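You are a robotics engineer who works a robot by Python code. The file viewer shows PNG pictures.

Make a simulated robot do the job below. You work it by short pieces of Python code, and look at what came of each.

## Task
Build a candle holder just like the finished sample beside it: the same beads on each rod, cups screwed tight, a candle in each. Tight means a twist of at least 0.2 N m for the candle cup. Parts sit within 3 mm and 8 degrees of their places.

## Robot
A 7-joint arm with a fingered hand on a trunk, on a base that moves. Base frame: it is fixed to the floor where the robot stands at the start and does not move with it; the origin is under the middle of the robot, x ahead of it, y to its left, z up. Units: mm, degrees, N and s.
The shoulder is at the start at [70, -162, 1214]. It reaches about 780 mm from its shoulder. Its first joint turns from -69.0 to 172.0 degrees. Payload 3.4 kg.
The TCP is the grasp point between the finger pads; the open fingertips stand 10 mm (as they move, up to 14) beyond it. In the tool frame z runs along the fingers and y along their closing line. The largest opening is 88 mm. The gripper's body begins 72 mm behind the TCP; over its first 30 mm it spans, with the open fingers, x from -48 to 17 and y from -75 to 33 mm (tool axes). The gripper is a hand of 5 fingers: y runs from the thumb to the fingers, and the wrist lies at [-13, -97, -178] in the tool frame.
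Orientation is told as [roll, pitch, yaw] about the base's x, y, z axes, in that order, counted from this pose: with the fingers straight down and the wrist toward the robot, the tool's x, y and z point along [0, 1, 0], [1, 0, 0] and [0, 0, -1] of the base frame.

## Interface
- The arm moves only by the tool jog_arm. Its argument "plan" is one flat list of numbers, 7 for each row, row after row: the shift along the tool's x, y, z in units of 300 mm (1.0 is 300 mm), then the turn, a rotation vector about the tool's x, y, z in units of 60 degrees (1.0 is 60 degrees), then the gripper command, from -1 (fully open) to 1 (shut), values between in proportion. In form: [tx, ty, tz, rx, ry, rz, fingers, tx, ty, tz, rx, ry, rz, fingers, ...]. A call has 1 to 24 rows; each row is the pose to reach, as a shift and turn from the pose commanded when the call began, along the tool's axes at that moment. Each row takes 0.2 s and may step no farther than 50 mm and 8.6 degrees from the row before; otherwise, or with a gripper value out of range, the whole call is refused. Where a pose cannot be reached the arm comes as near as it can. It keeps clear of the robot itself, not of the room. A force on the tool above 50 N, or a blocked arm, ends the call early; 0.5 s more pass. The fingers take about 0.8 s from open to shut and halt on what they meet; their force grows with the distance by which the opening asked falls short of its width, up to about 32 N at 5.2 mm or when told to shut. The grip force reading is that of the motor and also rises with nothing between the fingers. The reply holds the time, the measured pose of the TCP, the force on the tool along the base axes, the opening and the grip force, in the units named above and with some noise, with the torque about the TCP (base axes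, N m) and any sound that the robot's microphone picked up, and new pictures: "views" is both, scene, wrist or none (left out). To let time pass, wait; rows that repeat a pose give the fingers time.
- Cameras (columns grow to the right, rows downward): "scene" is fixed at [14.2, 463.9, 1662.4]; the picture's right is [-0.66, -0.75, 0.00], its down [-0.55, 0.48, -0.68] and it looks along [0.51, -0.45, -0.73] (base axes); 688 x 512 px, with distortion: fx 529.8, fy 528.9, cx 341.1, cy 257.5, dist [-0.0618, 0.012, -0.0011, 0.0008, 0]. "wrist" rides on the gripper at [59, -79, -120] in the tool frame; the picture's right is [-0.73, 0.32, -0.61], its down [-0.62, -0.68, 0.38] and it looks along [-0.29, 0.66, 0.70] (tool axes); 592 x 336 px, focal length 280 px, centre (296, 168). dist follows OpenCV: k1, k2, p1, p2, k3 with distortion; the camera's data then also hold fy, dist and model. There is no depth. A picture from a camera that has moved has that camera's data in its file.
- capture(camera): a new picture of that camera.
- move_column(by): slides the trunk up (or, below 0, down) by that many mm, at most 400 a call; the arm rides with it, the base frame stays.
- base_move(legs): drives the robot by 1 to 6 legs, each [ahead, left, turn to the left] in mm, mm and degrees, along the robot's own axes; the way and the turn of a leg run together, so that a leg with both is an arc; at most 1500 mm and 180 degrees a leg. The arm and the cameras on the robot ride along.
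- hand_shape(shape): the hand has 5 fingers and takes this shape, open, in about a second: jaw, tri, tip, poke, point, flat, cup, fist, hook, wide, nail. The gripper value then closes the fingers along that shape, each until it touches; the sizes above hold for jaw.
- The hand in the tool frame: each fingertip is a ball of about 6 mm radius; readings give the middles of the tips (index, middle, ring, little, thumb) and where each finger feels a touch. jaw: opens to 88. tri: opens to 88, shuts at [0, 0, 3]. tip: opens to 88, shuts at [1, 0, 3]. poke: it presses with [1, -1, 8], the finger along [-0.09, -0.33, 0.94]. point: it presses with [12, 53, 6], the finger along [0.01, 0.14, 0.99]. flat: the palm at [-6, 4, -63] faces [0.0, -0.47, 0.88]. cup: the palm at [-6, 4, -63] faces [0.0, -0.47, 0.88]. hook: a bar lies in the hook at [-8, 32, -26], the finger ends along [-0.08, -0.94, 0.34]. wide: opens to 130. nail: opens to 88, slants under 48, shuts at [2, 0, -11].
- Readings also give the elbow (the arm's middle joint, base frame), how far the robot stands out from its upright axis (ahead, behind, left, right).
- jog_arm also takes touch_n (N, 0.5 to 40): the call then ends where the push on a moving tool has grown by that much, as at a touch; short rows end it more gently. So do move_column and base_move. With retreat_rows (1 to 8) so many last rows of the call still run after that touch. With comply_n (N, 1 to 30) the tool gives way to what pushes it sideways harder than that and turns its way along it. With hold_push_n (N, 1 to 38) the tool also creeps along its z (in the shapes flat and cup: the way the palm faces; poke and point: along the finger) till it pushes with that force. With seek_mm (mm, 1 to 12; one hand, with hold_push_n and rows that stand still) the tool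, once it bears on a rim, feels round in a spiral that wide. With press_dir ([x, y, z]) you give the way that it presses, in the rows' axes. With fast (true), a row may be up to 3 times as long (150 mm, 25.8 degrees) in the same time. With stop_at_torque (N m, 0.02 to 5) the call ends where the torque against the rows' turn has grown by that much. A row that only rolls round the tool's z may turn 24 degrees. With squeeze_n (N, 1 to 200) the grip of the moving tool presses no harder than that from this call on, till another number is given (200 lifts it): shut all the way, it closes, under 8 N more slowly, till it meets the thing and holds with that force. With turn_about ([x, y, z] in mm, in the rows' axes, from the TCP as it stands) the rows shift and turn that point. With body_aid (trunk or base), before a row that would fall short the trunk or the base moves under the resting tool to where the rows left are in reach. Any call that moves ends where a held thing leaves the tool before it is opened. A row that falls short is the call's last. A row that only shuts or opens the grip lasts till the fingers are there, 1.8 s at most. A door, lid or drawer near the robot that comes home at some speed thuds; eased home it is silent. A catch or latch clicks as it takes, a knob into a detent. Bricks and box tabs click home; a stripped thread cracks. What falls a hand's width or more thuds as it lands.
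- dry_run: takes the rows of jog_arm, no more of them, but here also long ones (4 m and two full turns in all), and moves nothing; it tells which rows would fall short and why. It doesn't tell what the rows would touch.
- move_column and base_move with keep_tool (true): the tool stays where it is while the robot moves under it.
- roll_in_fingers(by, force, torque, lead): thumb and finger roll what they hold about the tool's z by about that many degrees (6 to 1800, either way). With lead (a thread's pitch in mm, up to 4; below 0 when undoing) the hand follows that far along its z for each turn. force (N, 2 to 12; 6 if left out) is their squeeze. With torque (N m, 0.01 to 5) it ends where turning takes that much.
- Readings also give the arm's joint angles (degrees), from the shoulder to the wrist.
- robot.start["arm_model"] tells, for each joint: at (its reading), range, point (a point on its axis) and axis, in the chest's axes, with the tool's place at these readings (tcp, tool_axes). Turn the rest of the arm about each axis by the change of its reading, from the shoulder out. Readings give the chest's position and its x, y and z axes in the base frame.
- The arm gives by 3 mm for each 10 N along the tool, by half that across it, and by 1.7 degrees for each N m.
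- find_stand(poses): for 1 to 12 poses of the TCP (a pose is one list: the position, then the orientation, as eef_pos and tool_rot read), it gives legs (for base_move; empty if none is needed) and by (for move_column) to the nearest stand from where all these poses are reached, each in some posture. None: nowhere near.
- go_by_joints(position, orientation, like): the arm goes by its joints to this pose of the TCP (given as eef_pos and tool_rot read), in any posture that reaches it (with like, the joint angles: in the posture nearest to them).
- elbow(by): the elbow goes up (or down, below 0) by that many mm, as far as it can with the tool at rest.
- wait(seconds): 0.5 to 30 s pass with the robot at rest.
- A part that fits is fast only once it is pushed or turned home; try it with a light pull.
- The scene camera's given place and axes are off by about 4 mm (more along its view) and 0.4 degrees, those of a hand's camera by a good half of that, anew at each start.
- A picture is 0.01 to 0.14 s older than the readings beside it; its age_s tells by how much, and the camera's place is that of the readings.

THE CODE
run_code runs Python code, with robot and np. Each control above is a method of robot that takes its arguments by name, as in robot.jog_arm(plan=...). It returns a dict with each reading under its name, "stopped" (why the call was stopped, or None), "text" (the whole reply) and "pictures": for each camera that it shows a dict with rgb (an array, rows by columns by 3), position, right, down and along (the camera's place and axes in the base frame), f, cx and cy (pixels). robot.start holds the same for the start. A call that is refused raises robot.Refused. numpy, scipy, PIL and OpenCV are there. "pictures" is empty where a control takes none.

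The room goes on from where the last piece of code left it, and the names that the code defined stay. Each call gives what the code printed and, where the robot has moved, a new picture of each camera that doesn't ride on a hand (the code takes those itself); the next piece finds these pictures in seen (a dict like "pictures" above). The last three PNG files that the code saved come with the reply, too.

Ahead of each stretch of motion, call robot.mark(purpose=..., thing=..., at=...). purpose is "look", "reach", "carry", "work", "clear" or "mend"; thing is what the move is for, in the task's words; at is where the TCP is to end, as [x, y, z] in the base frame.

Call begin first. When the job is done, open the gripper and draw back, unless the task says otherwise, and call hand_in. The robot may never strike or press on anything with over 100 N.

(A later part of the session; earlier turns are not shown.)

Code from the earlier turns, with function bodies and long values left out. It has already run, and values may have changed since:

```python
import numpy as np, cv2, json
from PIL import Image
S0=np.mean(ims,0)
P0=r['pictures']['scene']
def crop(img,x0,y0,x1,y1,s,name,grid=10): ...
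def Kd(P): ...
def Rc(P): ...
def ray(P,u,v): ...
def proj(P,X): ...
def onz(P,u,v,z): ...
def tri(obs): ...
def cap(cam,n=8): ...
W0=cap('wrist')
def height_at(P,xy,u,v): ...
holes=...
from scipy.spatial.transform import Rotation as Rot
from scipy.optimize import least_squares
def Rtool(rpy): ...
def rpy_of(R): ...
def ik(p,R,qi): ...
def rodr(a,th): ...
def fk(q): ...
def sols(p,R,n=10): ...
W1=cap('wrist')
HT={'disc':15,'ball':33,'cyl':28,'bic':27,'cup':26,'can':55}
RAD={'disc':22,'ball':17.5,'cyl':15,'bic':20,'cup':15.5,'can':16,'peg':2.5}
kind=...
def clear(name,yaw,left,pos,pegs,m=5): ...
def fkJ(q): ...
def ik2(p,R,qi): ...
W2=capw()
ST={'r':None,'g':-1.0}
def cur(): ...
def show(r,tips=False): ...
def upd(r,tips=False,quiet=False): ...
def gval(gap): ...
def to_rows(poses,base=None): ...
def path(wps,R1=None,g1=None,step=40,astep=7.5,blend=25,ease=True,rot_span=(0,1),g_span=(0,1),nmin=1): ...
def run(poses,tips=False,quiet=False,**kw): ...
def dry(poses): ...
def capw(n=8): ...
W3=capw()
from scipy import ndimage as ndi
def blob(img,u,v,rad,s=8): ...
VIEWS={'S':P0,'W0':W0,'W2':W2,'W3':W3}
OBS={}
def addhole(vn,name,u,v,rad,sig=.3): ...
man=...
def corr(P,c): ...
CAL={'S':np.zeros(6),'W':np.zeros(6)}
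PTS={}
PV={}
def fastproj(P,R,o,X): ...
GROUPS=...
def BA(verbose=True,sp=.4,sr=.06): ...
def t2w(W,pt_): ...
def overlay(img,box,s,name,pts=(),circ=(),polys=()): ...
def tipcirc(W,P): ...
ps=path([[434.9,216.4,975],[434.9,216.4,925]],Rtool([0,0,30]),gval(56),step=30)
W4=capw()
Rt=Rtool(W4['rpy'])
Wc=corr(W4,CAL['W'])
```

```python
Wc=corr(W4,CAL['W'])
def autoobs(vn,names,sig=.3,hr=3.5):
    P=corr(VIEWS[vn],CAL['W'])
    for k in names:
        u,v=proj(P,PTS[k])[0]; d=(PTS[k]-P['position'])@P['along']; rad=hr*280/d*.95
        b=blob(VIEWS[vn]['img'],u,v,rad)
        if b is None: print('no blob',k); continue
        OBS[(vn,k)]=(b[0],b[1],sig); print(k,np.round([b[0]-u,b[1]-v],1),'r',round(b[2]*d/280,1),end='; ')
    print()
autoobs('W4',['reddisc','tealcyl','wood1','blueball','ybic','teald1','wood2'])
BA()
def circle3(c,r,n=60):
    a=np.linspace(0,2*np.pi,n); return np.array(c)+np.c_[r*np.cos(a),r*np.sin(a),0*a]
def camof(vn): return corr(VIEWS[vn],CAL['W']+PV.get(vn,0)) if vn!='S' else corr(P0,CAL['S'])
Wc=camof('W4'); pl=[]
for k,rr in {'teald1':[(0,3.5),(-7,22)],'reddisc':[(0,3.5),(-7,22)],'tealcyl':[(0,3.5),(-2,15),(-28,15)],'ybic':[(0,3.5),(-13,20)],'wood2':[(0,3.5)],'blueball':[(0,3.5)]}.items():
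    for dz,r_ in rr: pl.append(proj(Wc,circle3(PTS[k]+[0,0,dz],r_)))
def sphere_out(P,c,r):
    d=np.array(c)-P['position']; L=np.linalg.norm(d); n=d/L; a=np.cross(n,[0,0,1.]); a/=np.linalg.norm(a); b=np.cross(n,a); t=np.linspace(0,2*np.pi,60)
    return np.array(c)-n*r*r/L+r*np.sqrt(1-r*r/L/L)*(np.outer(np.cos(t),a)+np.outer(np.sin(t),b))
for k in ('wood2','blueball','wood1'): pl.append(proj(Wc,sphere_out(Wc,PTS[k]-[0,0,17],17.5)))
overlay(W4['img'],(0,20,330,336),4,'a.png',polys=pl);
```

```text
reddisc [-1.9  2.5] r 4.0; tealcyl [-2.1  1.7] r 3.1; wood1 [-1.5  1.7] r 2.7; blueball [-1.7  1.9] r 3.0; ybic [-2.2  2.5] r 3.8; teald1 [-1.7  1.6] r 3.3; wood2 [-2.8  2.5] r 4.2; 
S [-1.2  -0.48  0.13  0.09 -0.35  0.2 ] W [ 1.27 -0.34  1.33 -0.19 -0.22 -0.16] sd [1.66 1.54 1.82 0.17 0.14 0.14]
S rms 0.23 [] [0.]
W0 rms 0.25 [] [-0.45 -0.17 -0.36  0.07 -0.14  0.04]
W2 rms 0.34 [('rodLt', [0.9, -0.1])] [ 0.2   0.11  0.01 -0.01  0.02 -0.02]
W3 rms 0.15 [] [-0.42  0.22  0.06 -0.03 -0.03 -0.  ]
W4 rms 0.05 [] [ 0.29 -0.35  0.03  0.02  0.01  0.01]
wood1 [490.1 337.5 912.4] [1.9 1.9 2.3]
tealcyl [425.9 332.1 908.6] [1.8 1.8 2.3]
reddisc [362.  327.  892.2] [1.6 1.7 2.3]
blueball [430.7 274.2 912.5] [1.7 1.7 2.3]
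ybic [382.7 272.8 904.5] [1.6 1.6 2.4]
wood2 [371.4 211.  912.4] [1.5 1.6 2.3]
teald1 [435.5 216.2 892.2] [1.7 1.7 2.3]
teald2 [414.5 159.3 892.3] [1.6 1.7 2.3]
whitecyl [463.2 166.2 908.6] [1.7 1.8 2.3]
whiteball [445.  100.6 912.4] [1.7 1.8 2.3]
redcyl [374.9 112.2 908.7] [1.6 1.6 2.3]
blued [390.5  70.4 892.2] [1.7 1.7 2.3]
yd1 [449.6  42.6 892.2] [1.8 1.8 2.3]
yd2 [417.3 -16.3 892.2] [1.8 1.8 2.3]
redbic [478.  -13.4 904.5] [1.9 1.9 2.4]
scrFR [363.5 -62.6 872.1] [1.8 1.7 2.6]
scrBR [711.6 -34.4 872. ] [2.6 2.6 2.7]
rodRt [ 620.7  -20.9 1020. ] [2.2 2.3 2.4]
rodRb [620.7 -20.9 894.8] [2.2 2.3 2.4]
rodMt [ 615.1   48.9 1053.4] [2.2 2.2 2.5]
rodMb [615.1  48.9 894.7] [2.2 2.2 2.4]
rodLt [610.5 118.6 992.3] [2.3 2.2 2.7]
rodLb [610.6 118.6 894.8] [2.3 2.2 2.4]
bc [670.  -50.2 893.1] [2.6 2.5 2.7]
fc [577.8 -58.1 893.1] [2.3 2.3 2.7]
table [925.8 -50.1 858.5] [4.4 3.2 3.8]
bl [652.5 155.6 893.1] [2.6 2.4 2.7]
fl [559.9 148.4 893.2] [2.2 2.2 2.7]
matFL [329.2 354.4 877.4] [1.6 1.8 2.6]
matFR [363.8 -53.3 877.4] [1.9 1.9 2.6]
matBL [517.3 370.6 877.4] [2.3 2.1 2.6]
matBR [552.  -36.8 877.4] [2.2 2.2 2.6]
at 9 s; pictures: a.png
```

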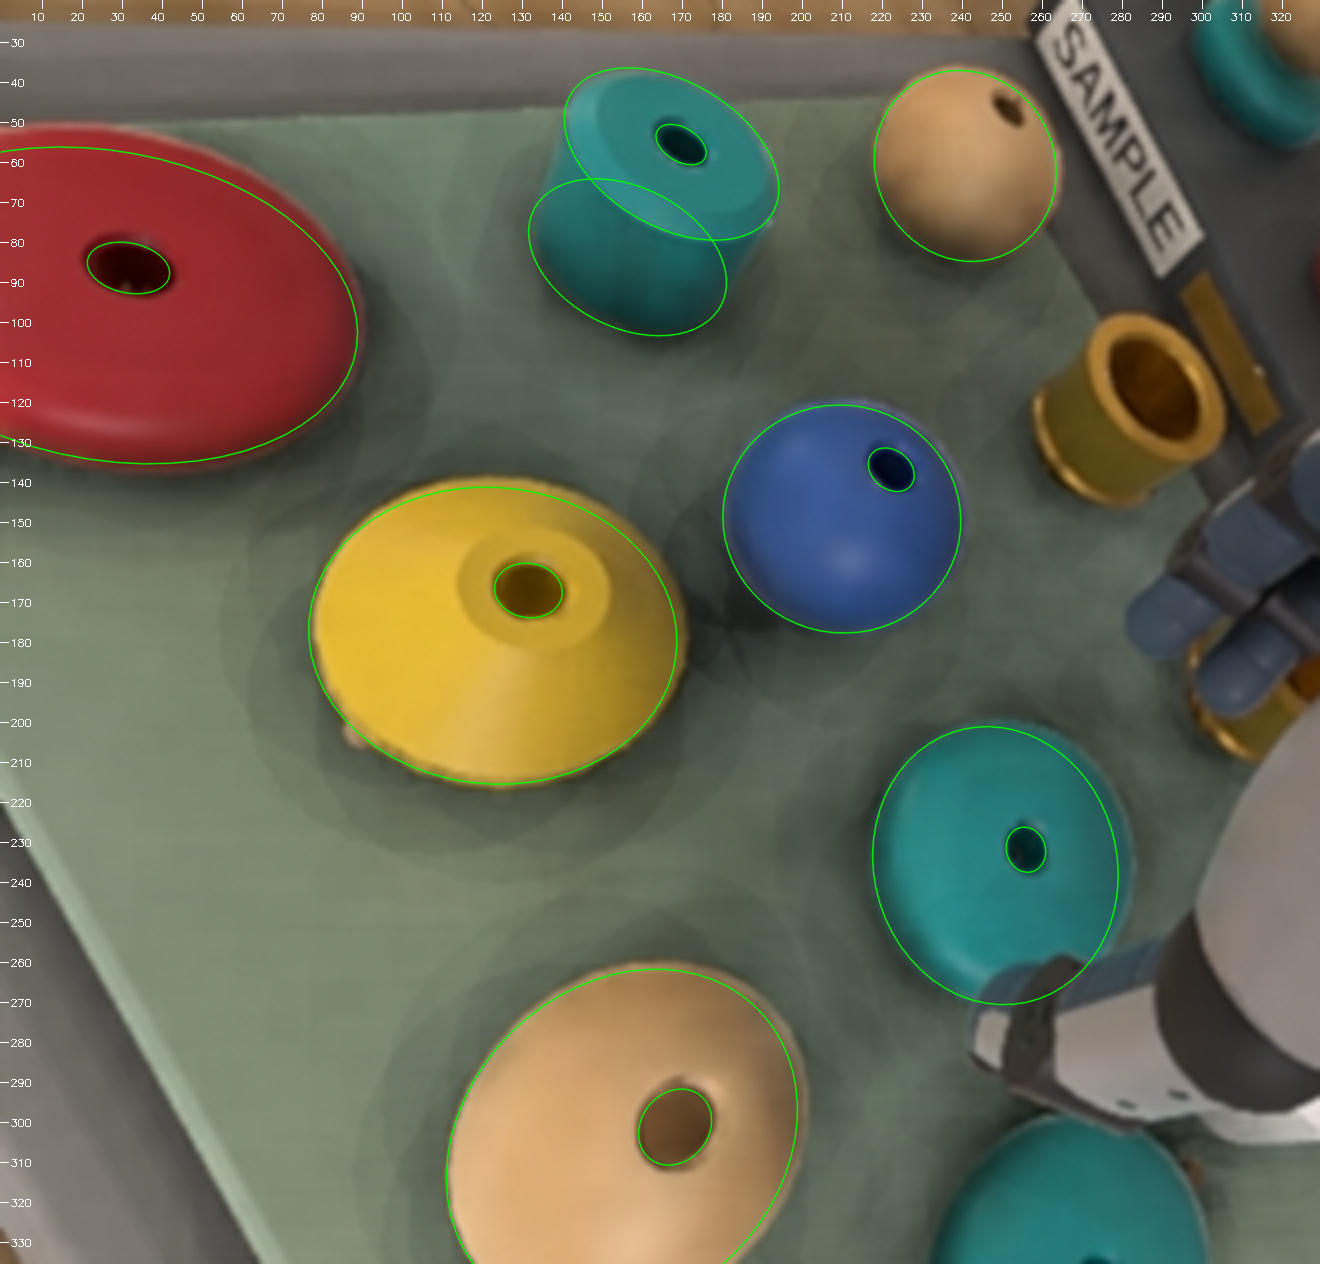

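```python
RAD.update(disc=22.5,ball=18,cyl=14.5,bic=20.5); HT.update(disc=14,ball=34,cyl=30,bic=26)
R=Rtool([0,0,30]); c=PTS['teald1'][:2]+(R@[0.3,0,0])[:2]; g=ST['g']
ps=[(np.r_[c,z],R,g) for z in (918,910,902,896,892,890,888.5,887.5,886.5,885.7,885)]
r=run(ps,tips=True,touch_n=2.0)
W5=capw(); Wc=corr(W5,CAL['W'])
overlay(W5['img'],(180,120,400,320),5,'a.png',pts=proj(Wc,[PTS['teald1']]),circ=tipcirc(W5,Wc));
print(Rtool(W5['rpy']).T@(W5['position']-W5['eef']))
```

```text
t=11.2 pos=[436.3, 217.4, 891.3] rot=[0.1, 0.0, 29.7] F=[-1.0, -0.1, 1.2] T=[-0.03, -0.05, -0.01] gap=55.4 grip=0.1 q=[77, 38, -101, 107, 42, -50, 58] stop=stopped in row 8: the force on the tool changed by as much as was asked; the commanded pose now lies on the row's line, as far along as the tool got
   | fingertips: [[7.2, 33.7, 3.0], [-8.2, 34.1, 2.9], [-21.1, -6.2, -46.4], [-30.7, -7.7, -51.6], [0.4, -34.5, 1.9]]
   | touch: [-, [-9.8, 33.7, 9.4], -, -, -]
   | joints allow a turn about the tool's z of: [130.0, -30.0]
   | stopped in row 8: the force on the tool changed by as much as was asked; the commanded pose now lies on the row's line, as far along as the tool got
[  58.96477996  -79.19261298 -119.99726986]
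at 11 s; pictures: scene, a.png
```

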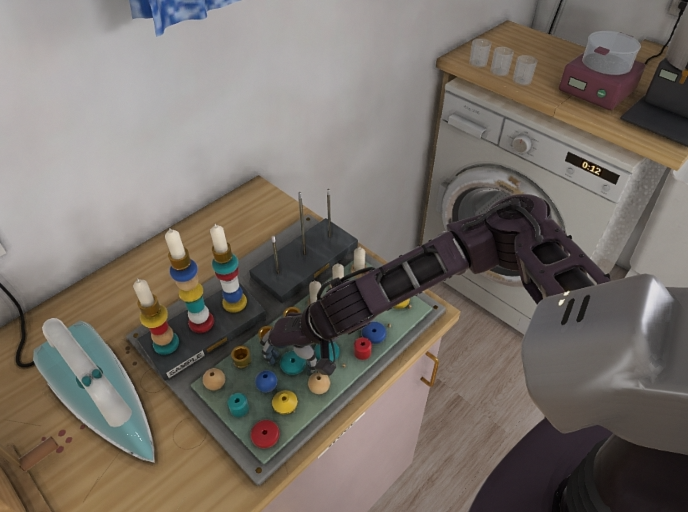

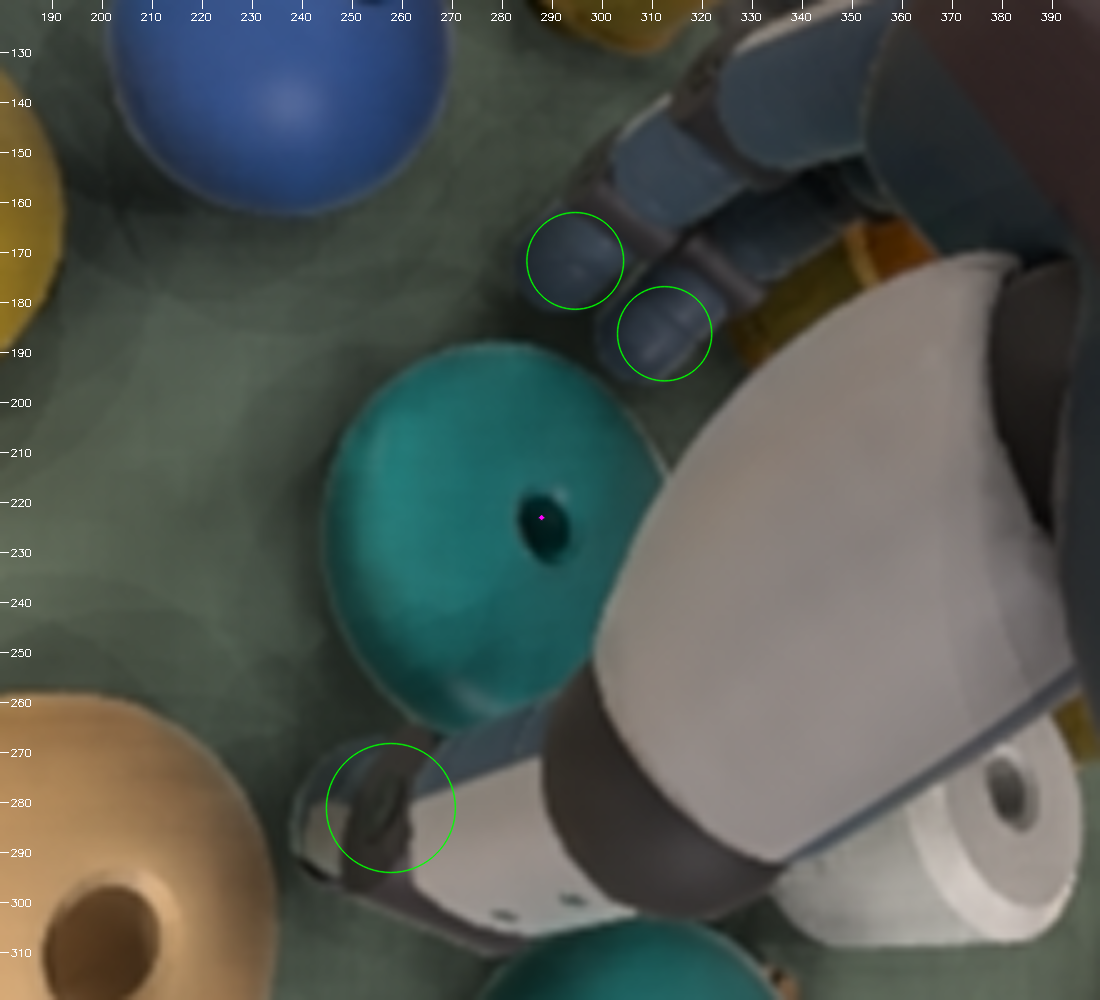

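```python
VIEWS['W5']=W5
p,Rm=cur()
autoobs('W5',['teald1','wood2'])
tp=np.r_[p[:2]+(Rm@[0,-0.8,0])[:2],p[2]+0.6]
r=run([(tp,Rm,gval(46)),(tp,Rm,1.0),(tp,Rm,1.0)],tips=True,squeeze_n=15)
W6=capw(); Wc=corr(W6,CAL['W'])
overlay(W6['img'],(180,120,400,320),5,'a.png',pts=proj(Wc,[PTS['teald1']]),circ=tipcirc(W6,Wc));
```

```text
teald1 [0.6 2.2] r 3.1; wood2 [0.4 3.6] r 4.0; 
t=12.6 pos=[435.8, 216.7, 891.1] rot=[0.1, 0.0, 29.7] F=[-2.2, -1.4, -0.1] T=[-0.06, -0.01, 0.0] gap=36.4 grip=14.8 q=[77, 38, -101, 107, 42, -50, 57] stop=None
   | mean force: [-1.89, -0.7, 0.13]
   | fingertips: [[6.6, 24.7, 3.1], [-8.5, 25.1, 3.2], [-20.7, -5.9, -53.5], [-31.3, -7.4, -58.0], [-0.7, -24.4, 2.3]]
   | touch: [[6.0, 20.0, 3.2], [-6.1, 21.9, 3.2], -, -, [1.2, -20.9, 2.7]]
   | joints allow a turn about the tool's z of: [130.0, -30.0]
at 13 s; pictures: scene, a.png
```

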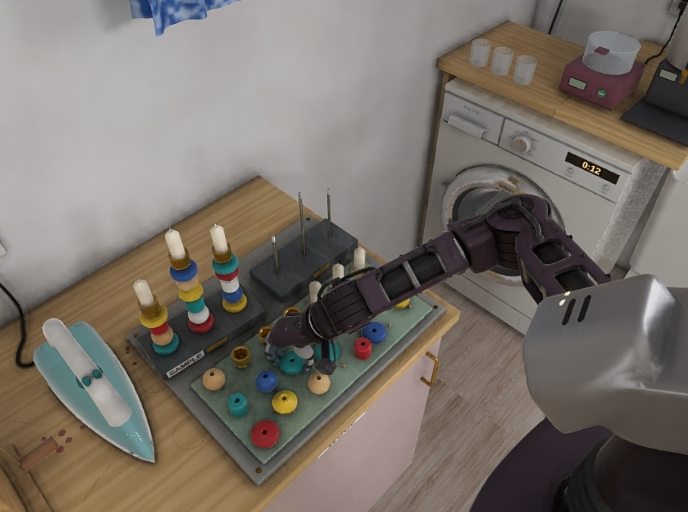

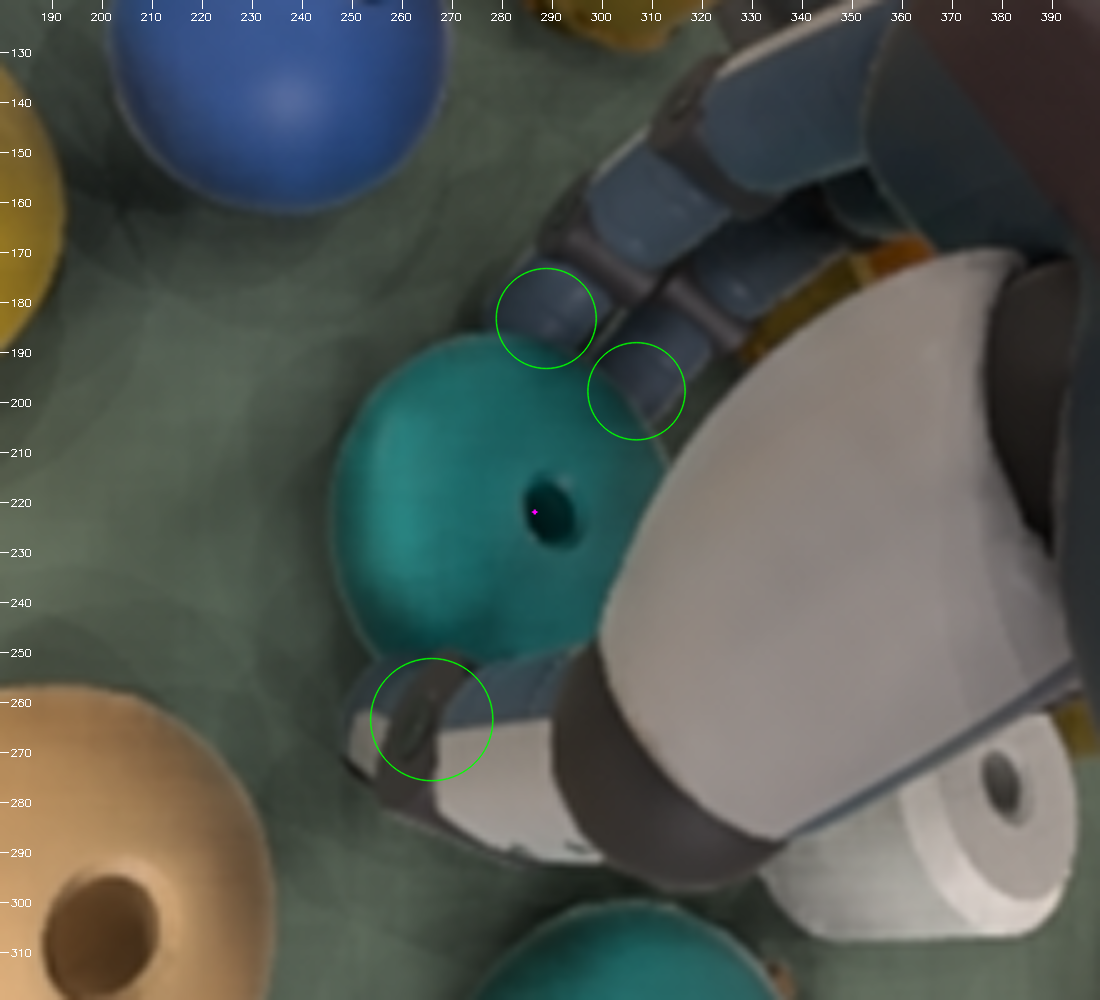

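```python
import inspect
ZFIX={'teald1':(895.8,.4)}
def BA(verbose=True,sp=.4,sr=.06):
    from collections import Counter
    cnt=Counter(p for v,p in OBS); names=[p for p in cnt if cnt[p]>=2]; vs=[v for v in VIEWS if any(k[0]==v for k in OBS)]; ws=[v for v in vs if v!='S']
    X0=np.array([PTS[p] if p in PTS else tri([(VIEWS[v],*OBS[(v,p)][:2]) for v in vs if (v,p) in OBS])[0] for p in names])
    D={v:([i for i,p in enumerate(names) if (v,p) in OBS],np.array([OBS[(v,p)] for p in names if (v,p) in OBS]),Rc(VIEWS[v])) for v in vs}
    G=[[names.index(p) for p in g if p in names] for g in GROUPS]; V=[(names.index(f'rod{a}t'),names.index(f'rod{a}b')) for a in 'LMR']
    n0=12+6*len(ws)
    def f(x,det=False):
        X=x[n0:].reshape(-1,3); res=[x[:3]/4,x[3:6]/.4,x[6:9]/2.5,x[9:12]/.25]; dd={}
        for g in G:
            if g: res.append((X[g,2]-X[g,2].mean())/.3)
        for a,b in V: res.append((X[a,:2]-X[b,:2])/.3)
        for k,(z,s_) in ZFIX.items(): res.append([(X[names.index(k),2]-z)/s_])
        for v in vs:
            idx,o,R=D[v]
            if v=='S': c=x[:6]
            else:
                e=x[12+6*ws.index(v):18+6*ws.index(v)]; c=x[6:12]+e; k=3 if v=='W0' else 1; res+= [e[:3]/sp/k,e[3:]/sr/k]
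            if not idx: continue
            uv=fastproj(VIEWS[v],R@Rot.from_rotvec(np.radians(c[3:])).as_matrix(),VIEWS[v]['position']+R@c[:3],X[idx])
            e=uv-o[:,:2]; res.append((e/o[:,2:]).ravel()); dd[v]=(idx,e)
        return dd if det else np.concatenate(res)
    s=least_squares(f,np.r_[CAL['S'],CAL['W'],np.concatenate([PV.get(v,np.zeros(6)) for v in ws]),X0.ravel()],loss='soft_l1',f_scale=2.)
    x=s.x; CAL['S']=x[:6]; CAL['W']=x[6:12]; cov=np.linalg.inv(s.jac.T@s.jac); sd=np.sqrt(np.diag(cov))
    for i,v in enumerate(ws): PV[v]=x[12+6*i:18+6*i]
    X=x[n0:].reshape(-1,3); SD=sd[n0:].reshape(-1,3)
    for p,Xi in zip(names,X): PTS[p]=Xi
    print('S',x[:6].round(2),'W',x[6:12].round(2),'sd',sd[6:12].round(2))
    for v,(idx,e) in f(x,True).items():
        print(v,'rms',np.sqrt((e**2).mean()).round(2),[(names[i],ei.round(1).tolist()) for i,ei in zip(idx,e) if np.abs(ei).max()>.9],PV.get(v,np.zeros(1)).round(2))
    for p,Xi,si in zip(names,X,SD):
        if verbose is True or (verbose and p.startswith(verbose)): print(p,Xi.round(1),si.round(1))
BA(('rod','teald1','wood2'))
YR=15
tipL=PTS['rodLt']; p,_=cur()
robot.mark(purpose='carry',thing='teal disc bead onto the left rod',at=[float(tipL[0]),float(tipL[1]),965])
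up=[(p+[0,0,d],Rm,1.0) for d in (3,9,18)]
ST0=ST['r']; ST['r']=dict(ST0,eef_pos=list(p+[0,0,18]))
ps=path([p+[0,0,90],[560,140,1050],[tipL[0],tipL[1],1048]],Rtool([0,0,YR]),blend=50,step=35); ST['r']=ST0
r=run(up+ps,tips=True)
W7=capw(); Wc=corr(W7,CAL['W']); VIEWS['W7']=W7
overlay(W7['img'],(100,60,420,336),4,'a.png',pts=proj(Wc,[PTS[k] for k in PTS if k.startswith('rod') or k in('bl','fl','bc','fc')]));
```

```text
S [-1.64 -1.57 -0.43  0.15 -0.29  0.2 ] W [ 3.2  -1.53 -0.64 -0.25 -0.22 -0.18] sd [1.54 1.67 1.14 0.17 0.13 0.15]
S rms 0.22 [] [0.]
W0 rms 0.25 [] [-0.54 -0.21 -0.46  0.09 -0.16  0.05]
W2 rms 0.34 [('rodLt', [0.9, -0.0])] [ 0.18  0.09  0.03 -0.01  0.02 -0.02]
W3 rms 0.15 [] [-0.39  0.42  0.07 -0.05 -0.03 -0.01]
W4 rms 0.07 [] [ 0.43 -0.03 -0.18  0.01  0.01  0.01]
W5 rms 0.06 [] [-0.08 -0.53  0.11  0.03 -0.    0.  ]
wood2 [371.3 210.5 915.7] [1.6 1.8 0.8]
teald1 [435.2 215.6 895.7] [1.8 1.9 0.4]
rodRt [ 620.2  -21.2 1023.2] [2.2 2.5 1.3]
rodRb [620.2 -21.3 898.2] [2.2 2.5 1.1]
rodMt [ 614.5   48.5 1056.5] [2.2 2.5 1.5]
rodMb [614.6  48.5 898.1] [2.2 2.5 1.1]
rodLt [609.9 118.1 995.6] [2.4 2.4 1.8]
rodLb [610.  118.1 898.2] [2.4 2.4 1.2]
t=15.8 pos=[612.1, 121.0, 1047.2] rot=[-0.2, 0.2, 15.3] F=[0.2, -0.3, -0.8] T=[-0.02, 0.02, 0.01] gap=35.5 grip=15.5 q=[93, 30, -91, 62, 79, -56, 21] stop=None
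   | fingertips: [[6.9, 24.6, 3.4], [-8.1, 26.2, 3.0], [-20.9, -4.0, -54.2], [-31.2, -5.0, -59.5], [-0.2, -23.4, 2.0]]
   | touch: [[6.5, 21.1, 3.1], [-5.7, 23.0, 2.9], -, -, [0.3, -20.2, 2.2]]
   | joints allow a turn about the tool's z of: [80.0, -40.0]
at 16 s; pictures: scene, a.png
```

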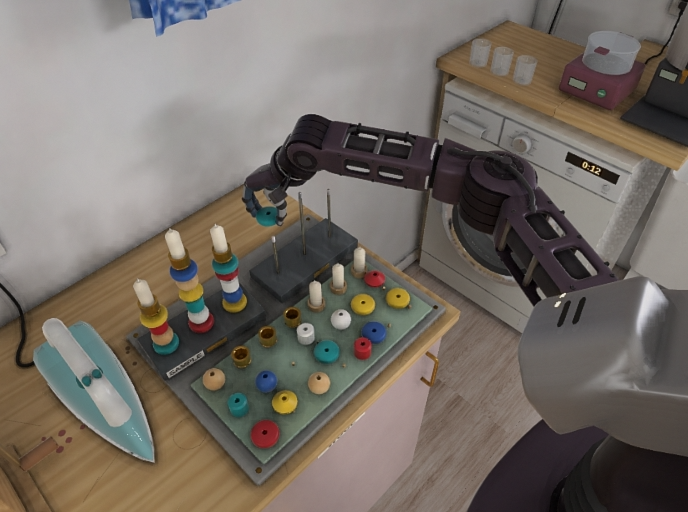

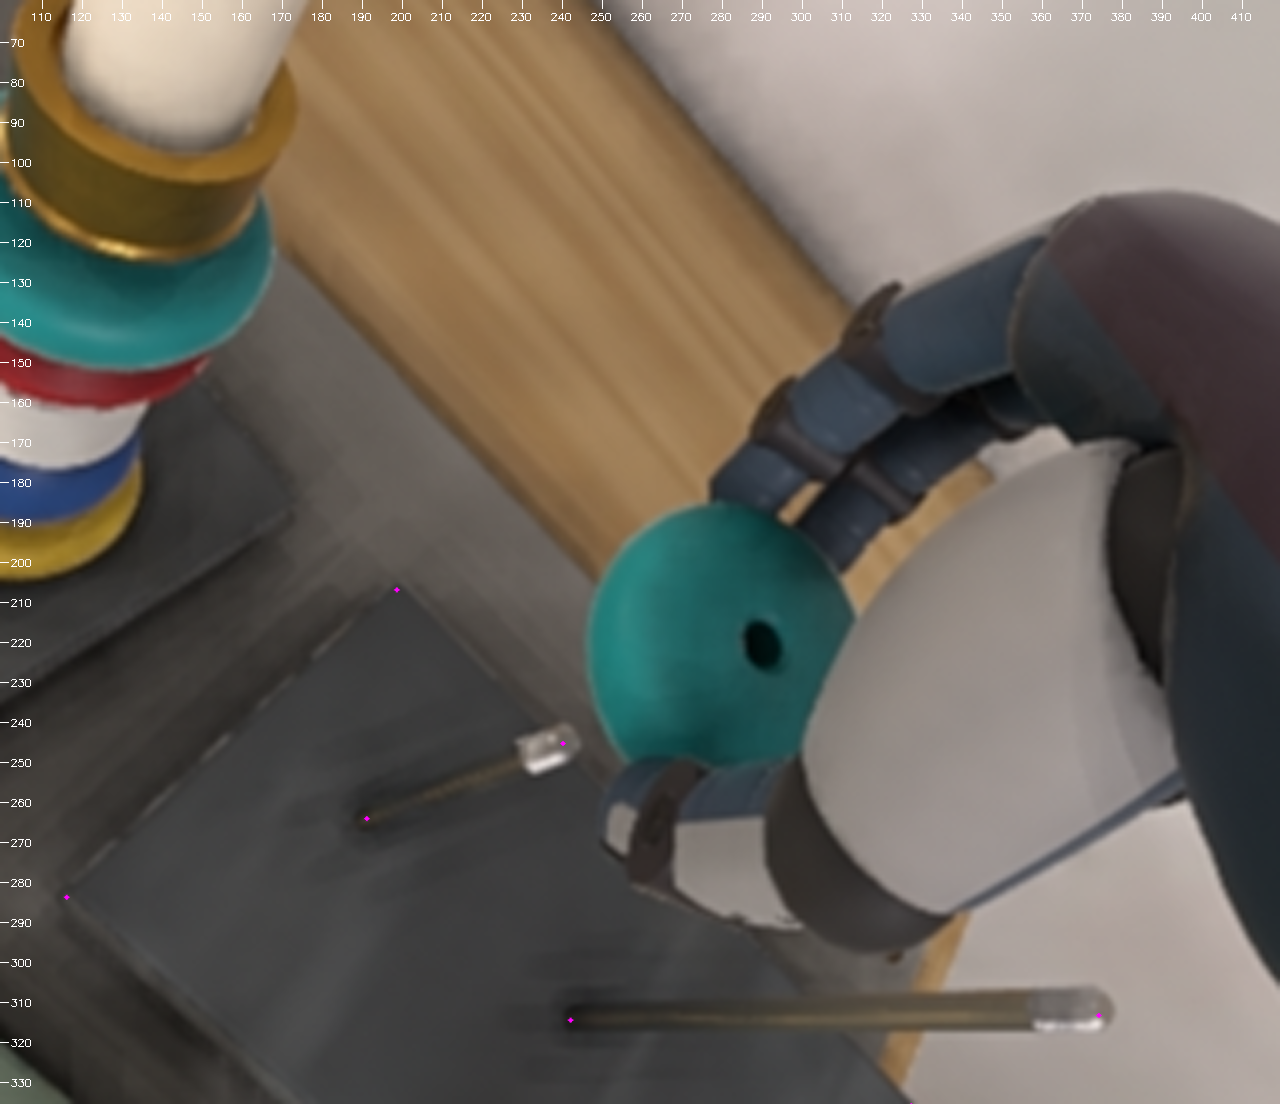

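```python
def mosaic(img,cs,half,s,name,P=None,polys=(),pts=(),cols=3):
    tiles=[]
    pad=np.pad(img,((60,60),(60,60),(0,0)))
    for c in cs:
        x0,y0=int(round(c[0]))-half,int(round(c[1]))-half
        t=np.clip(pad[y0+60:y0+60+2*half,x0+60:x0+60+2*half],0,255)
        t=(255*(t/255)**.75).astype(np.uint8)
        im=cv2.resize(t,None,fx=s,fy=s,interpolation=cv2.INTER_CUBIC)
        T=lambda p:(int(round(((p[0]-x0+.5)*s-.5)*8)),int(round(((p[1]-y0+.5)*s-.5)*8)))
        for p in pts: cv2.circle(im,T(p),16,(255,0,255),-1,cv2.LINE_AA,3)
        for pl in polys: cv2.polylines(im,[np.array([T(p) for p in pl])],False,(0,255,0),1,cv2.LINE_AA,3)
        for x in range((x0//5+1)*5,x0+2*half,5):
            X=int((x-x0+.5)*s); cv2.line(im,(X,0),(X,8),(255,255,0),1); cv2.putText(im,str(x),(X-12,20),0,0.35,(255,255,0),1)
        for y in range((y0//5+1)*5,y0+2*half,5):
            Y=int((y-y0+.5)*s); cv2.line(im,(0,Y),(8,Y),(255,255,0),1); cv2.putText(im,str(y),(10,Y+4),0,0.35,(255,255,0),1)
        tiles.append(im)
    while len(tiles)%cols: tiles.append(tiles[0]*0)
    Image.fromarray(np.vstack([np.hstack(tiles[i:i+cols]) for i in range(0,len(tiles),cols)])).save(name)
W7b=capw(20); W7['img']=W7b['img']
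ks=['rodLt','rodMt','rodLb','rodMb','bl','fl']
uv=proj(Wc,[PTS[k] for k in ks]); print(uv.round(1))
mosaic(W7['img'],uv,18,12,'a.png',pts=uv)
S7=cap('scene',16); Sc=camof('S')
overlay(S7['img'],(235,170,315,280),9,'b.png',pts=proj(Sc,[PTS[k] for k in ks]));
```

```text
[[240.3 245.4]
 [374.2 313.4]
 [191.2 264.2]
 [242.2 314.5]
 [198.7 207. ]
 [116.2 283.8]]
at 16 s; pictures: a.png, b.png
```

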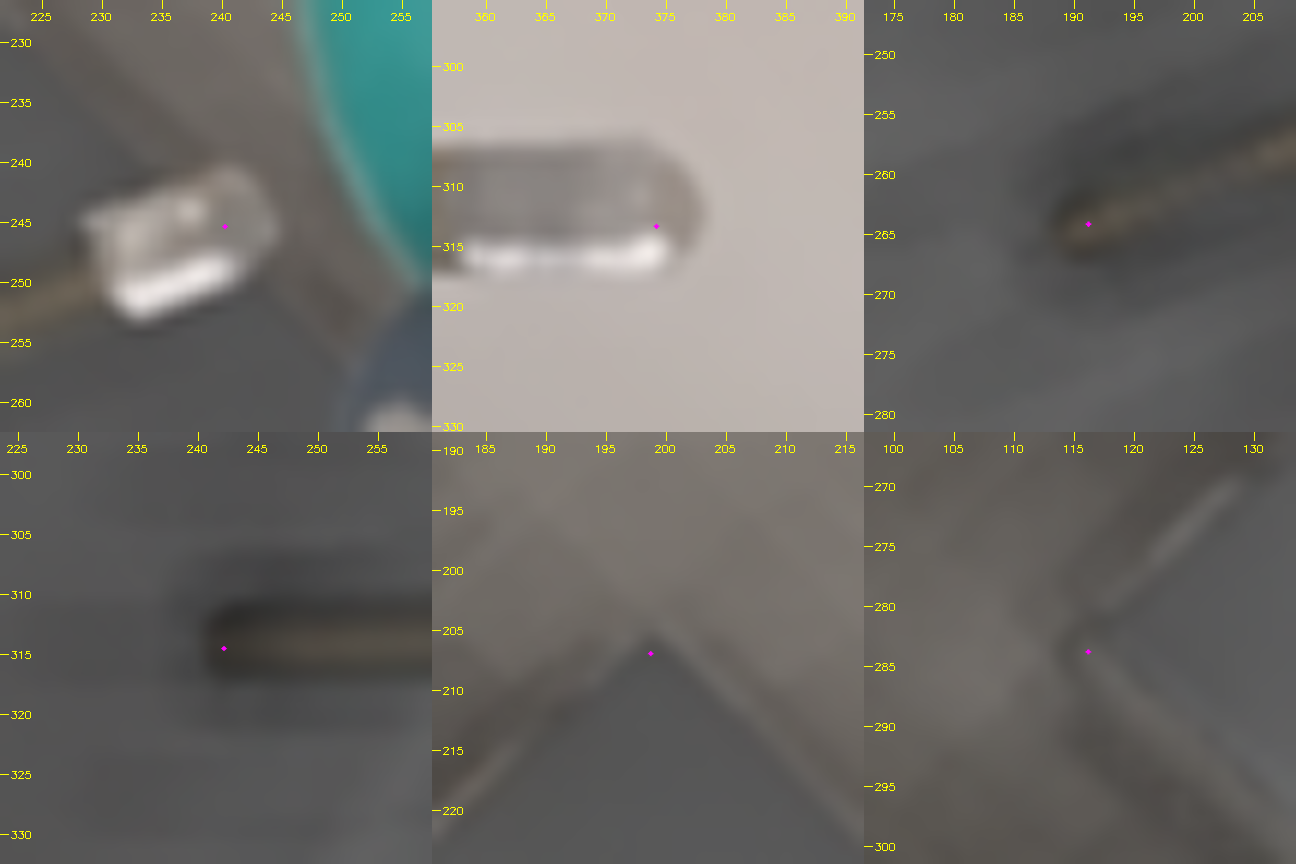

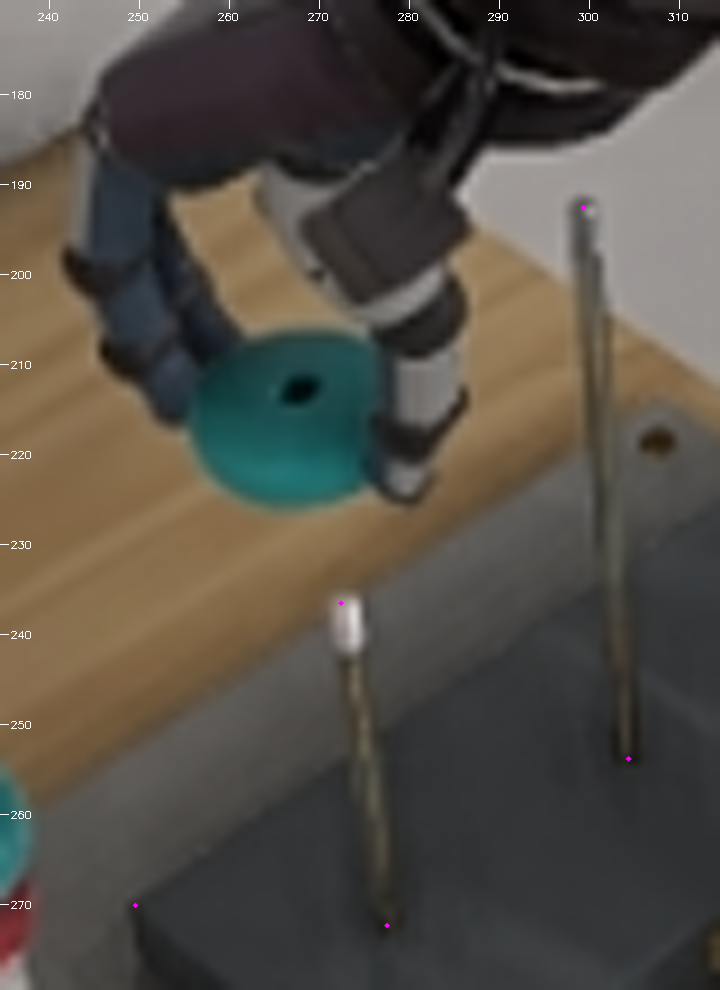

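```python
for k,v in {'rodLt':(241.0,244.7,.35),'rodMt':(374.7,311.7,.35),'rodLb':(190.8,264.6,.6),'rodMb':(243,314.0,.6),'bl':(198.8,205.3,.7),'fl':(115.3,283.7,.7)}.items(): OBS[('W7',k)]=v
OBS[('S','rodLt')]=(272.9,236.4,.5); OBS[('S','rodMt')]=(299.3,192.4,.5)
BA(('rod','teald1'))
def hole_cam(img,u,v,rad=6):
    b=blob(img,u,v,rad); return b
# hole in the camera frame before the grasp (W5), from the fit
C5=camof('W5'); print('teald1 rel. to W5 camera',(PTS['teald1']-C5['position']).round(2), 'top z in tool',(PTS['teald1'][2]-W5['eef'][2]).round(2))
dz5=PTS['teald1'][2]-C5['position'][2]
C7=camof('W7')
for nm,W in(('W5',W5),('W6',W6),('W7',W7)): print(nm,np.round(hole_cam(W['img'],290,222),2))
b=hole_cam(W7['img'],290,221)
H=onz(C7,b[0],b[1],C7['position'][2]+dz5); print('hole',H.round(2),'rod',PTS['rodLt'].round(2),'delta',(PTS['rodLt']-H).round(2))
bs=blob(S7['img'],267.7,212.7,2); print('scene',onz(camof('S'),bs[0],bs[1],H[2]).round(2))
print('hole in tool',(Rtool(W7['rpy']).T@(H-W7['eef'])).round(2))
```

```text
S [-0.71 -2.05 -0.98  0.18 -0.36  0.2 ] W [ 3.71 -1.17 -0.36 -0.16 -0.18 -0.16] sd [1.41 1.52 1.1  0.12 0.12 0.12]
S rms 0.2 [] [0.]
W0 rms 0.25 [] [-0.46 -0.29 -0.34  0.09 -0.14  0.07]
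W2 rms 0.38 [('rodLt', [1.0, -0.2]), ('bl', [-0.4, -1.0])] [ 0.19  0.05 -0.03  0.    0.02 -0.02]
W3 rms 0.15 [] [-0.37  0.47 -0.03 -0.06 -0.03 -0.01]
W4 rms 0.06 [] [ 0.47 -0.09 -0.14  0.01  0.02  0.01]
W5 rms 0.06 [] [-0.03 -0.64  0.18  0.03 -0.    0.  ]
W7 rms 0.2 [] [-0.09  0.14  0.05 -0.    0.    0.01]
teald1 [436.  215.3 895.7] [1.6 1.6 0.4]
rodRt [ 621.3  -21.6 1023.3] [1.8 2.  1.3]
rodRb [621.4 -21.7 898.2] [1.8 2.  1.1]
rodMt [ 615.9   48.1 1056.5] [1.7 2.  0.9]
rodMb [615.9  48.  898.2] [1.7 1.9 1.1]
rodLt [610.4 117.8 996.7] [1.7 1.8 1.2]
rodLb [610.4 117.7 898.3] [1.7 1.9 1.1]
teald1 rel. to W5 camera [  94.86  -13.74 -118.73] top z in tool 4.42
W5 [288.45 225.23   5.79]
W6 [289.74 222.59   5.79]
W7 [290.21 221.05   5.39]
hole [ 612.82  119.26 1052.37] rod [610.44 117.79 996.7 ] delta [ -2.38  -1.47 -55.67]
scene [ 613.    118.86 1052.37]
hole in tool [-1.89  0.22 -5.16]
at 16 s; pictures: none, as the robot has not moved
```

```python
p,Rm=cur()
d=PTS['rodLt']-H; tgt=p+[d[0],d[1],d[2]+14+3.5]
ps=[(np.r_[tgt[:2],p[2]+(tgt[2]-p[2])*f],Rm,1.0) for f in (.25,.6,.88,1.0)]
r=run(ps); print('target',tgt.round(1))
W8=capw(16); Wc=corr(W8,CAL['W']); VIEWS['W8']=W8
ks=['rodMt','rodLb','rodMb','bl','fl','rodRt']
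uv=proj(Wc,[PTS[k] for k in ks]); print(uv.round(1))
overlay(W8['img'],(60,60,520,336),3,'a.png',pts=uv);
S8=cap('scene',16); b=hole_cam(W8['img'],290,221); print(b)
H8=onz(Wc,b[0],b[1],Wc['position'][2]+dz5); print('hole by readings',H8.round(2))
u,v=proj(camof('S'),H8)[0]; bs=blob(S8['img'],u,v,2); print('scene',onz(camof('S'),bs[0],bs[1],H8[2]).round(2))
```

```text
t=17.1 pos=[608.0, 118.9, 1010.3] rot=[0.1, -0.2, 15.2] F=[0.1, 0.1, 0.3] T=[0.06, -0.01, 0.0] gap=35.2 grip=15.3 q=[89, 31, -93, 64, 77, -51, 23] stop=None
   | touch: [[6.4, 21.1, 2.6], [-6.5, 23.1, 2.9], -, -, [0.9, -20.0, 0.8]]
   | joints allow a turn about the tool's z of: [80.0, -40.0]
target [ 609.7  119.5 1009. ]
[[437.  298.4]
 [208.6 253.7]
 [264.6 308.6]
 [215.2 191.2]
 [127.7 273.4]
 [450.4 378. ]]
(np.float64(290.23646), np.float64(221.44618), np.float64(5.57538786297741))
hole by readings [ 608.21  117.01 1015.02]
scene [ 609.07  117.62 1015.02]
at 17 s; pictures: scene, a.png
```

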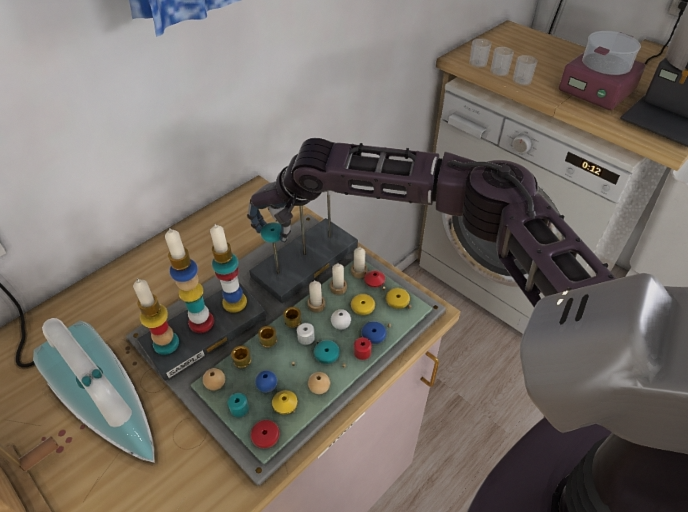

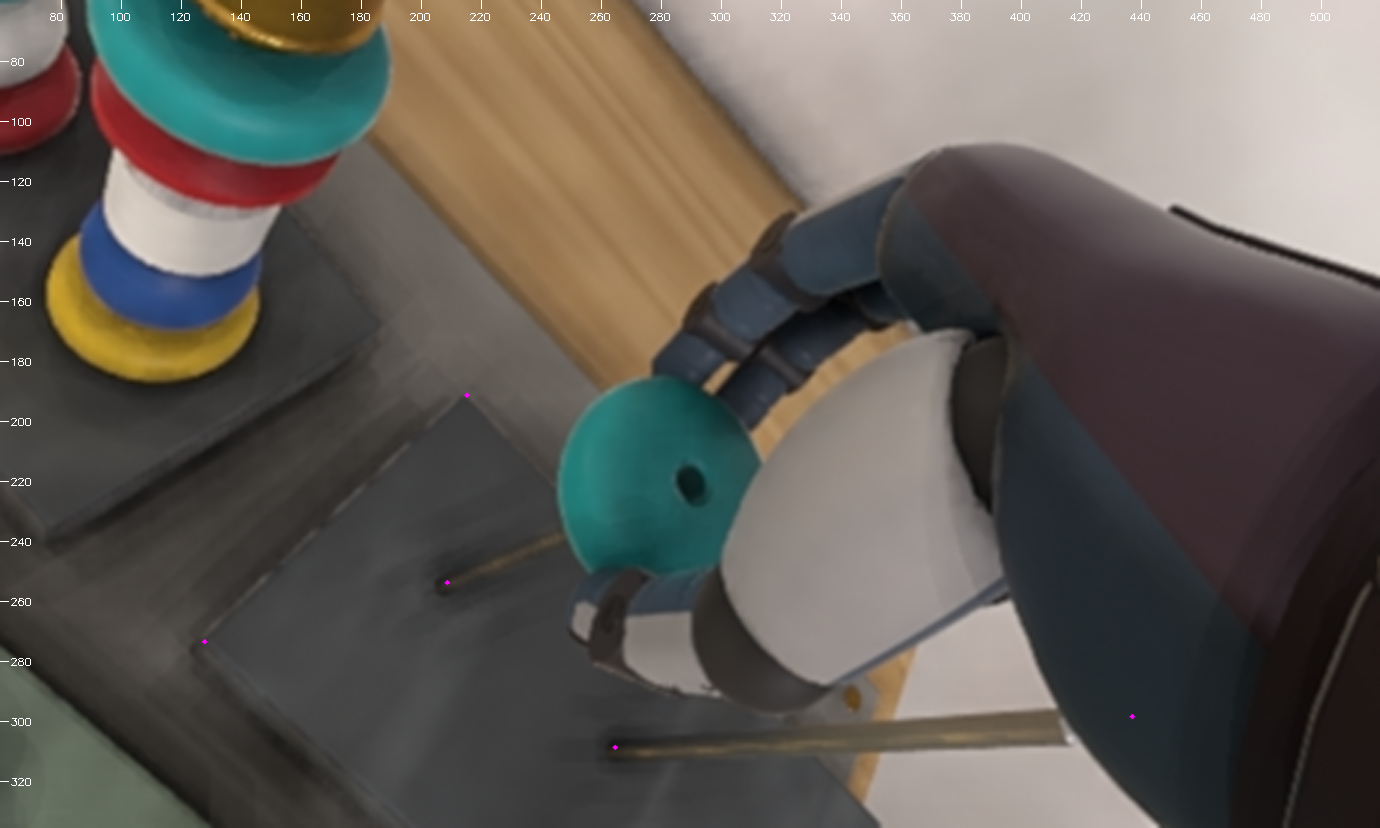

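```python
p,Rm=cur()
robot.mark(purpose='work',thing='thread the teal disc bead on the left rod',at=[610,119,965])
ps=[(p+[1.5,0.3,-dz],Rm,1.0) for dz in (1,2.5,3.5,4.5,5.5,6.5,8,10,13)]
r=run(ps,touch_n=2.0,tips=True)
W9=capw(16); Wc=corr(W9,CAL['W']); S9=cap('scene',16)
b=hole_cam(W9['img'],290,221); print(b)
H9=onz(Wc,b[0],b[1],Wc['position'][2]+dz5); print('hole by readings',H9.round(2))
u,v=proj(camof('S'),H9)[0]; bs=blob(S9['img'],u,v,2); print('scene',onz(camof('S'),bs[0],bs[1],H9[2]).round(2))
overlay(W9['img'],(180,150,400,336),5,'a.png',pts=proj(Wc,[PTS[k] for k in ks]));
```

```text
t=19.4 pos=[608.9, 117.6, 998.7] rot=[0.1, -0.1, 15.2] F=[-1.1, 0.7, 0.2] T=[0.0, 0.0, 0.0] gap=35.8 grip=14.7 q=[88, 30, -93, 63, 77, -50, 23] stop=None
   | fingertips: [[6.9, 24.6, 3.4], [-8.1, 26.2, 3.0], [-20.9, -4.0, -54.2], [-31.2, -5.0, -59.5], [-0.2, -23.4, 2.0]]
   | touch: [[7.6, 21.9, 3.1], [-5.8, 22.8, 3.3], -, -, [1.3, -19.5, 2.3]]
   | joints allow a turn about the tool's z of: [80.0, -40.0]
(np.float64(289.6867721120554), np.float64(221.22438621340888), np.float64(5.621583708145283))
hole by readings [ 611.67  115.65 1001.33]
scene [ 611.68  116.17 1001.33]
at 19 s; pictures: scene, a.png
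```

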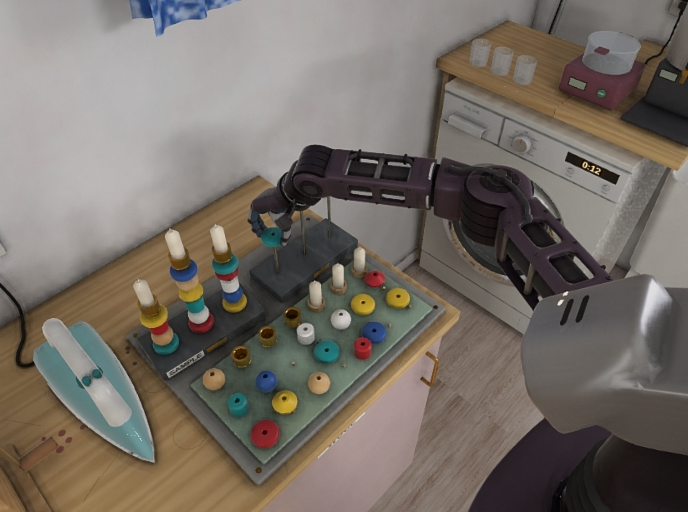

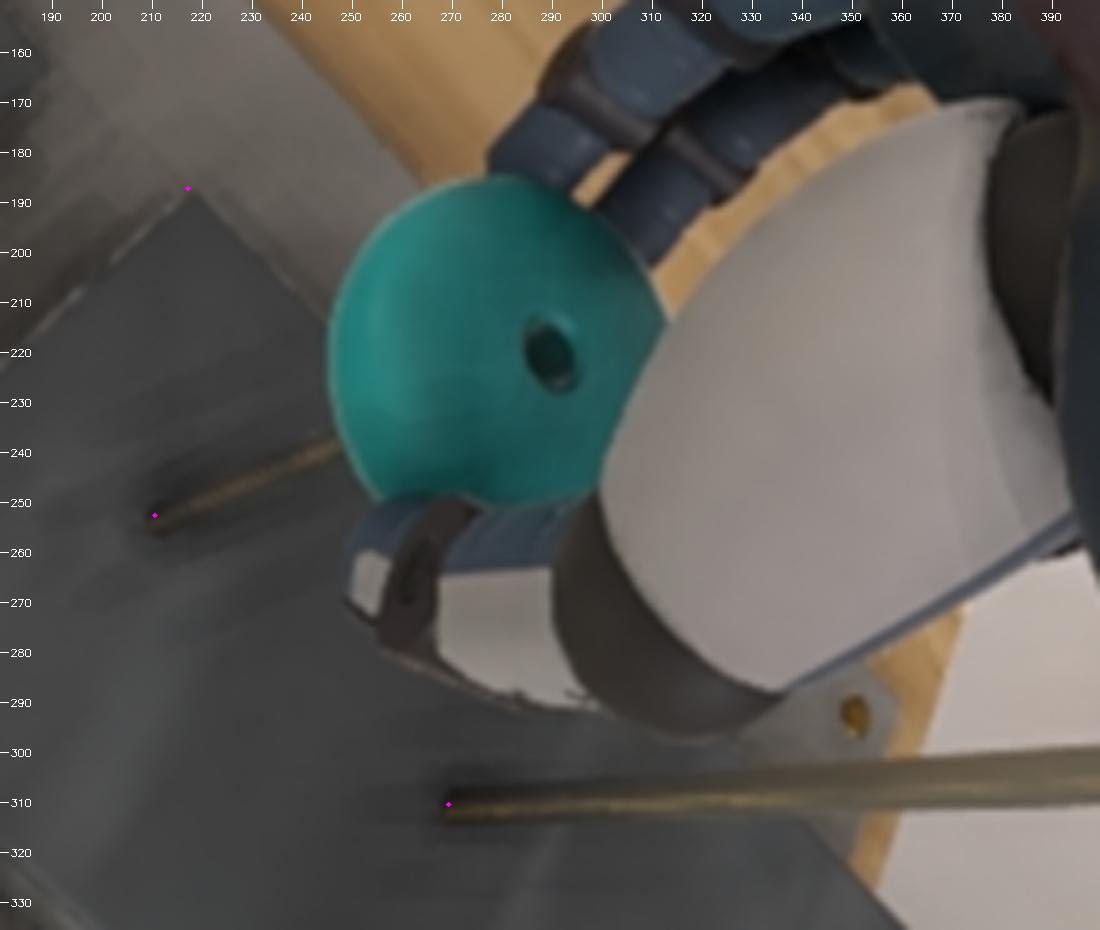

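```python
p,Rm=cur()
def line(p,q,R,g,step):
    n=max(1,int(np.ceil(np.linalg.norm(np.array(q)-p)/step))); return [(p+(np.array(q)-p)*(i+1)/n,R,g) for i in range(n)]
r=run(line(p,p+[-0.2,0.2,-53],Rm,1.0,5),touch_n=6.0,tips=True)
W10=capw(4); S10=cap('scene',8)
overlay(W10['img'],(180,100,440,336),4,'a.png'); overlay(S10['img'],(235,190,345,300),8,'b.png');
```

```text
t=21.9 pos=[611.1, 116.6, 945.3] rot=[0.0, -0.1, 15.1] F=[-0.6, 1.4, 0.2] T=[-0.02, -0.03, -0.03] gap=36.0 grip=15.4 q=[82, 29, -93, 60, 74, -45, 22] stop=None
   | fingertips: [[7.4, 24.1, 2.3], [-7.3, 25.3, 2.4], [-20.9, -4.0, -54.2], [-31.2, -5.0, -59.5], [1.0, -25.0, 2.3]]
   | touch: [[7.6, 21.0, 2.6], [-5.7, 22.2, 2.7], -, -, [2.3, -20.6, 2.8]]
   | joints allow a turn about the tool's z of: [80.0, -30.0]
at 22 s; pictures: scene, a.png, b.png
```

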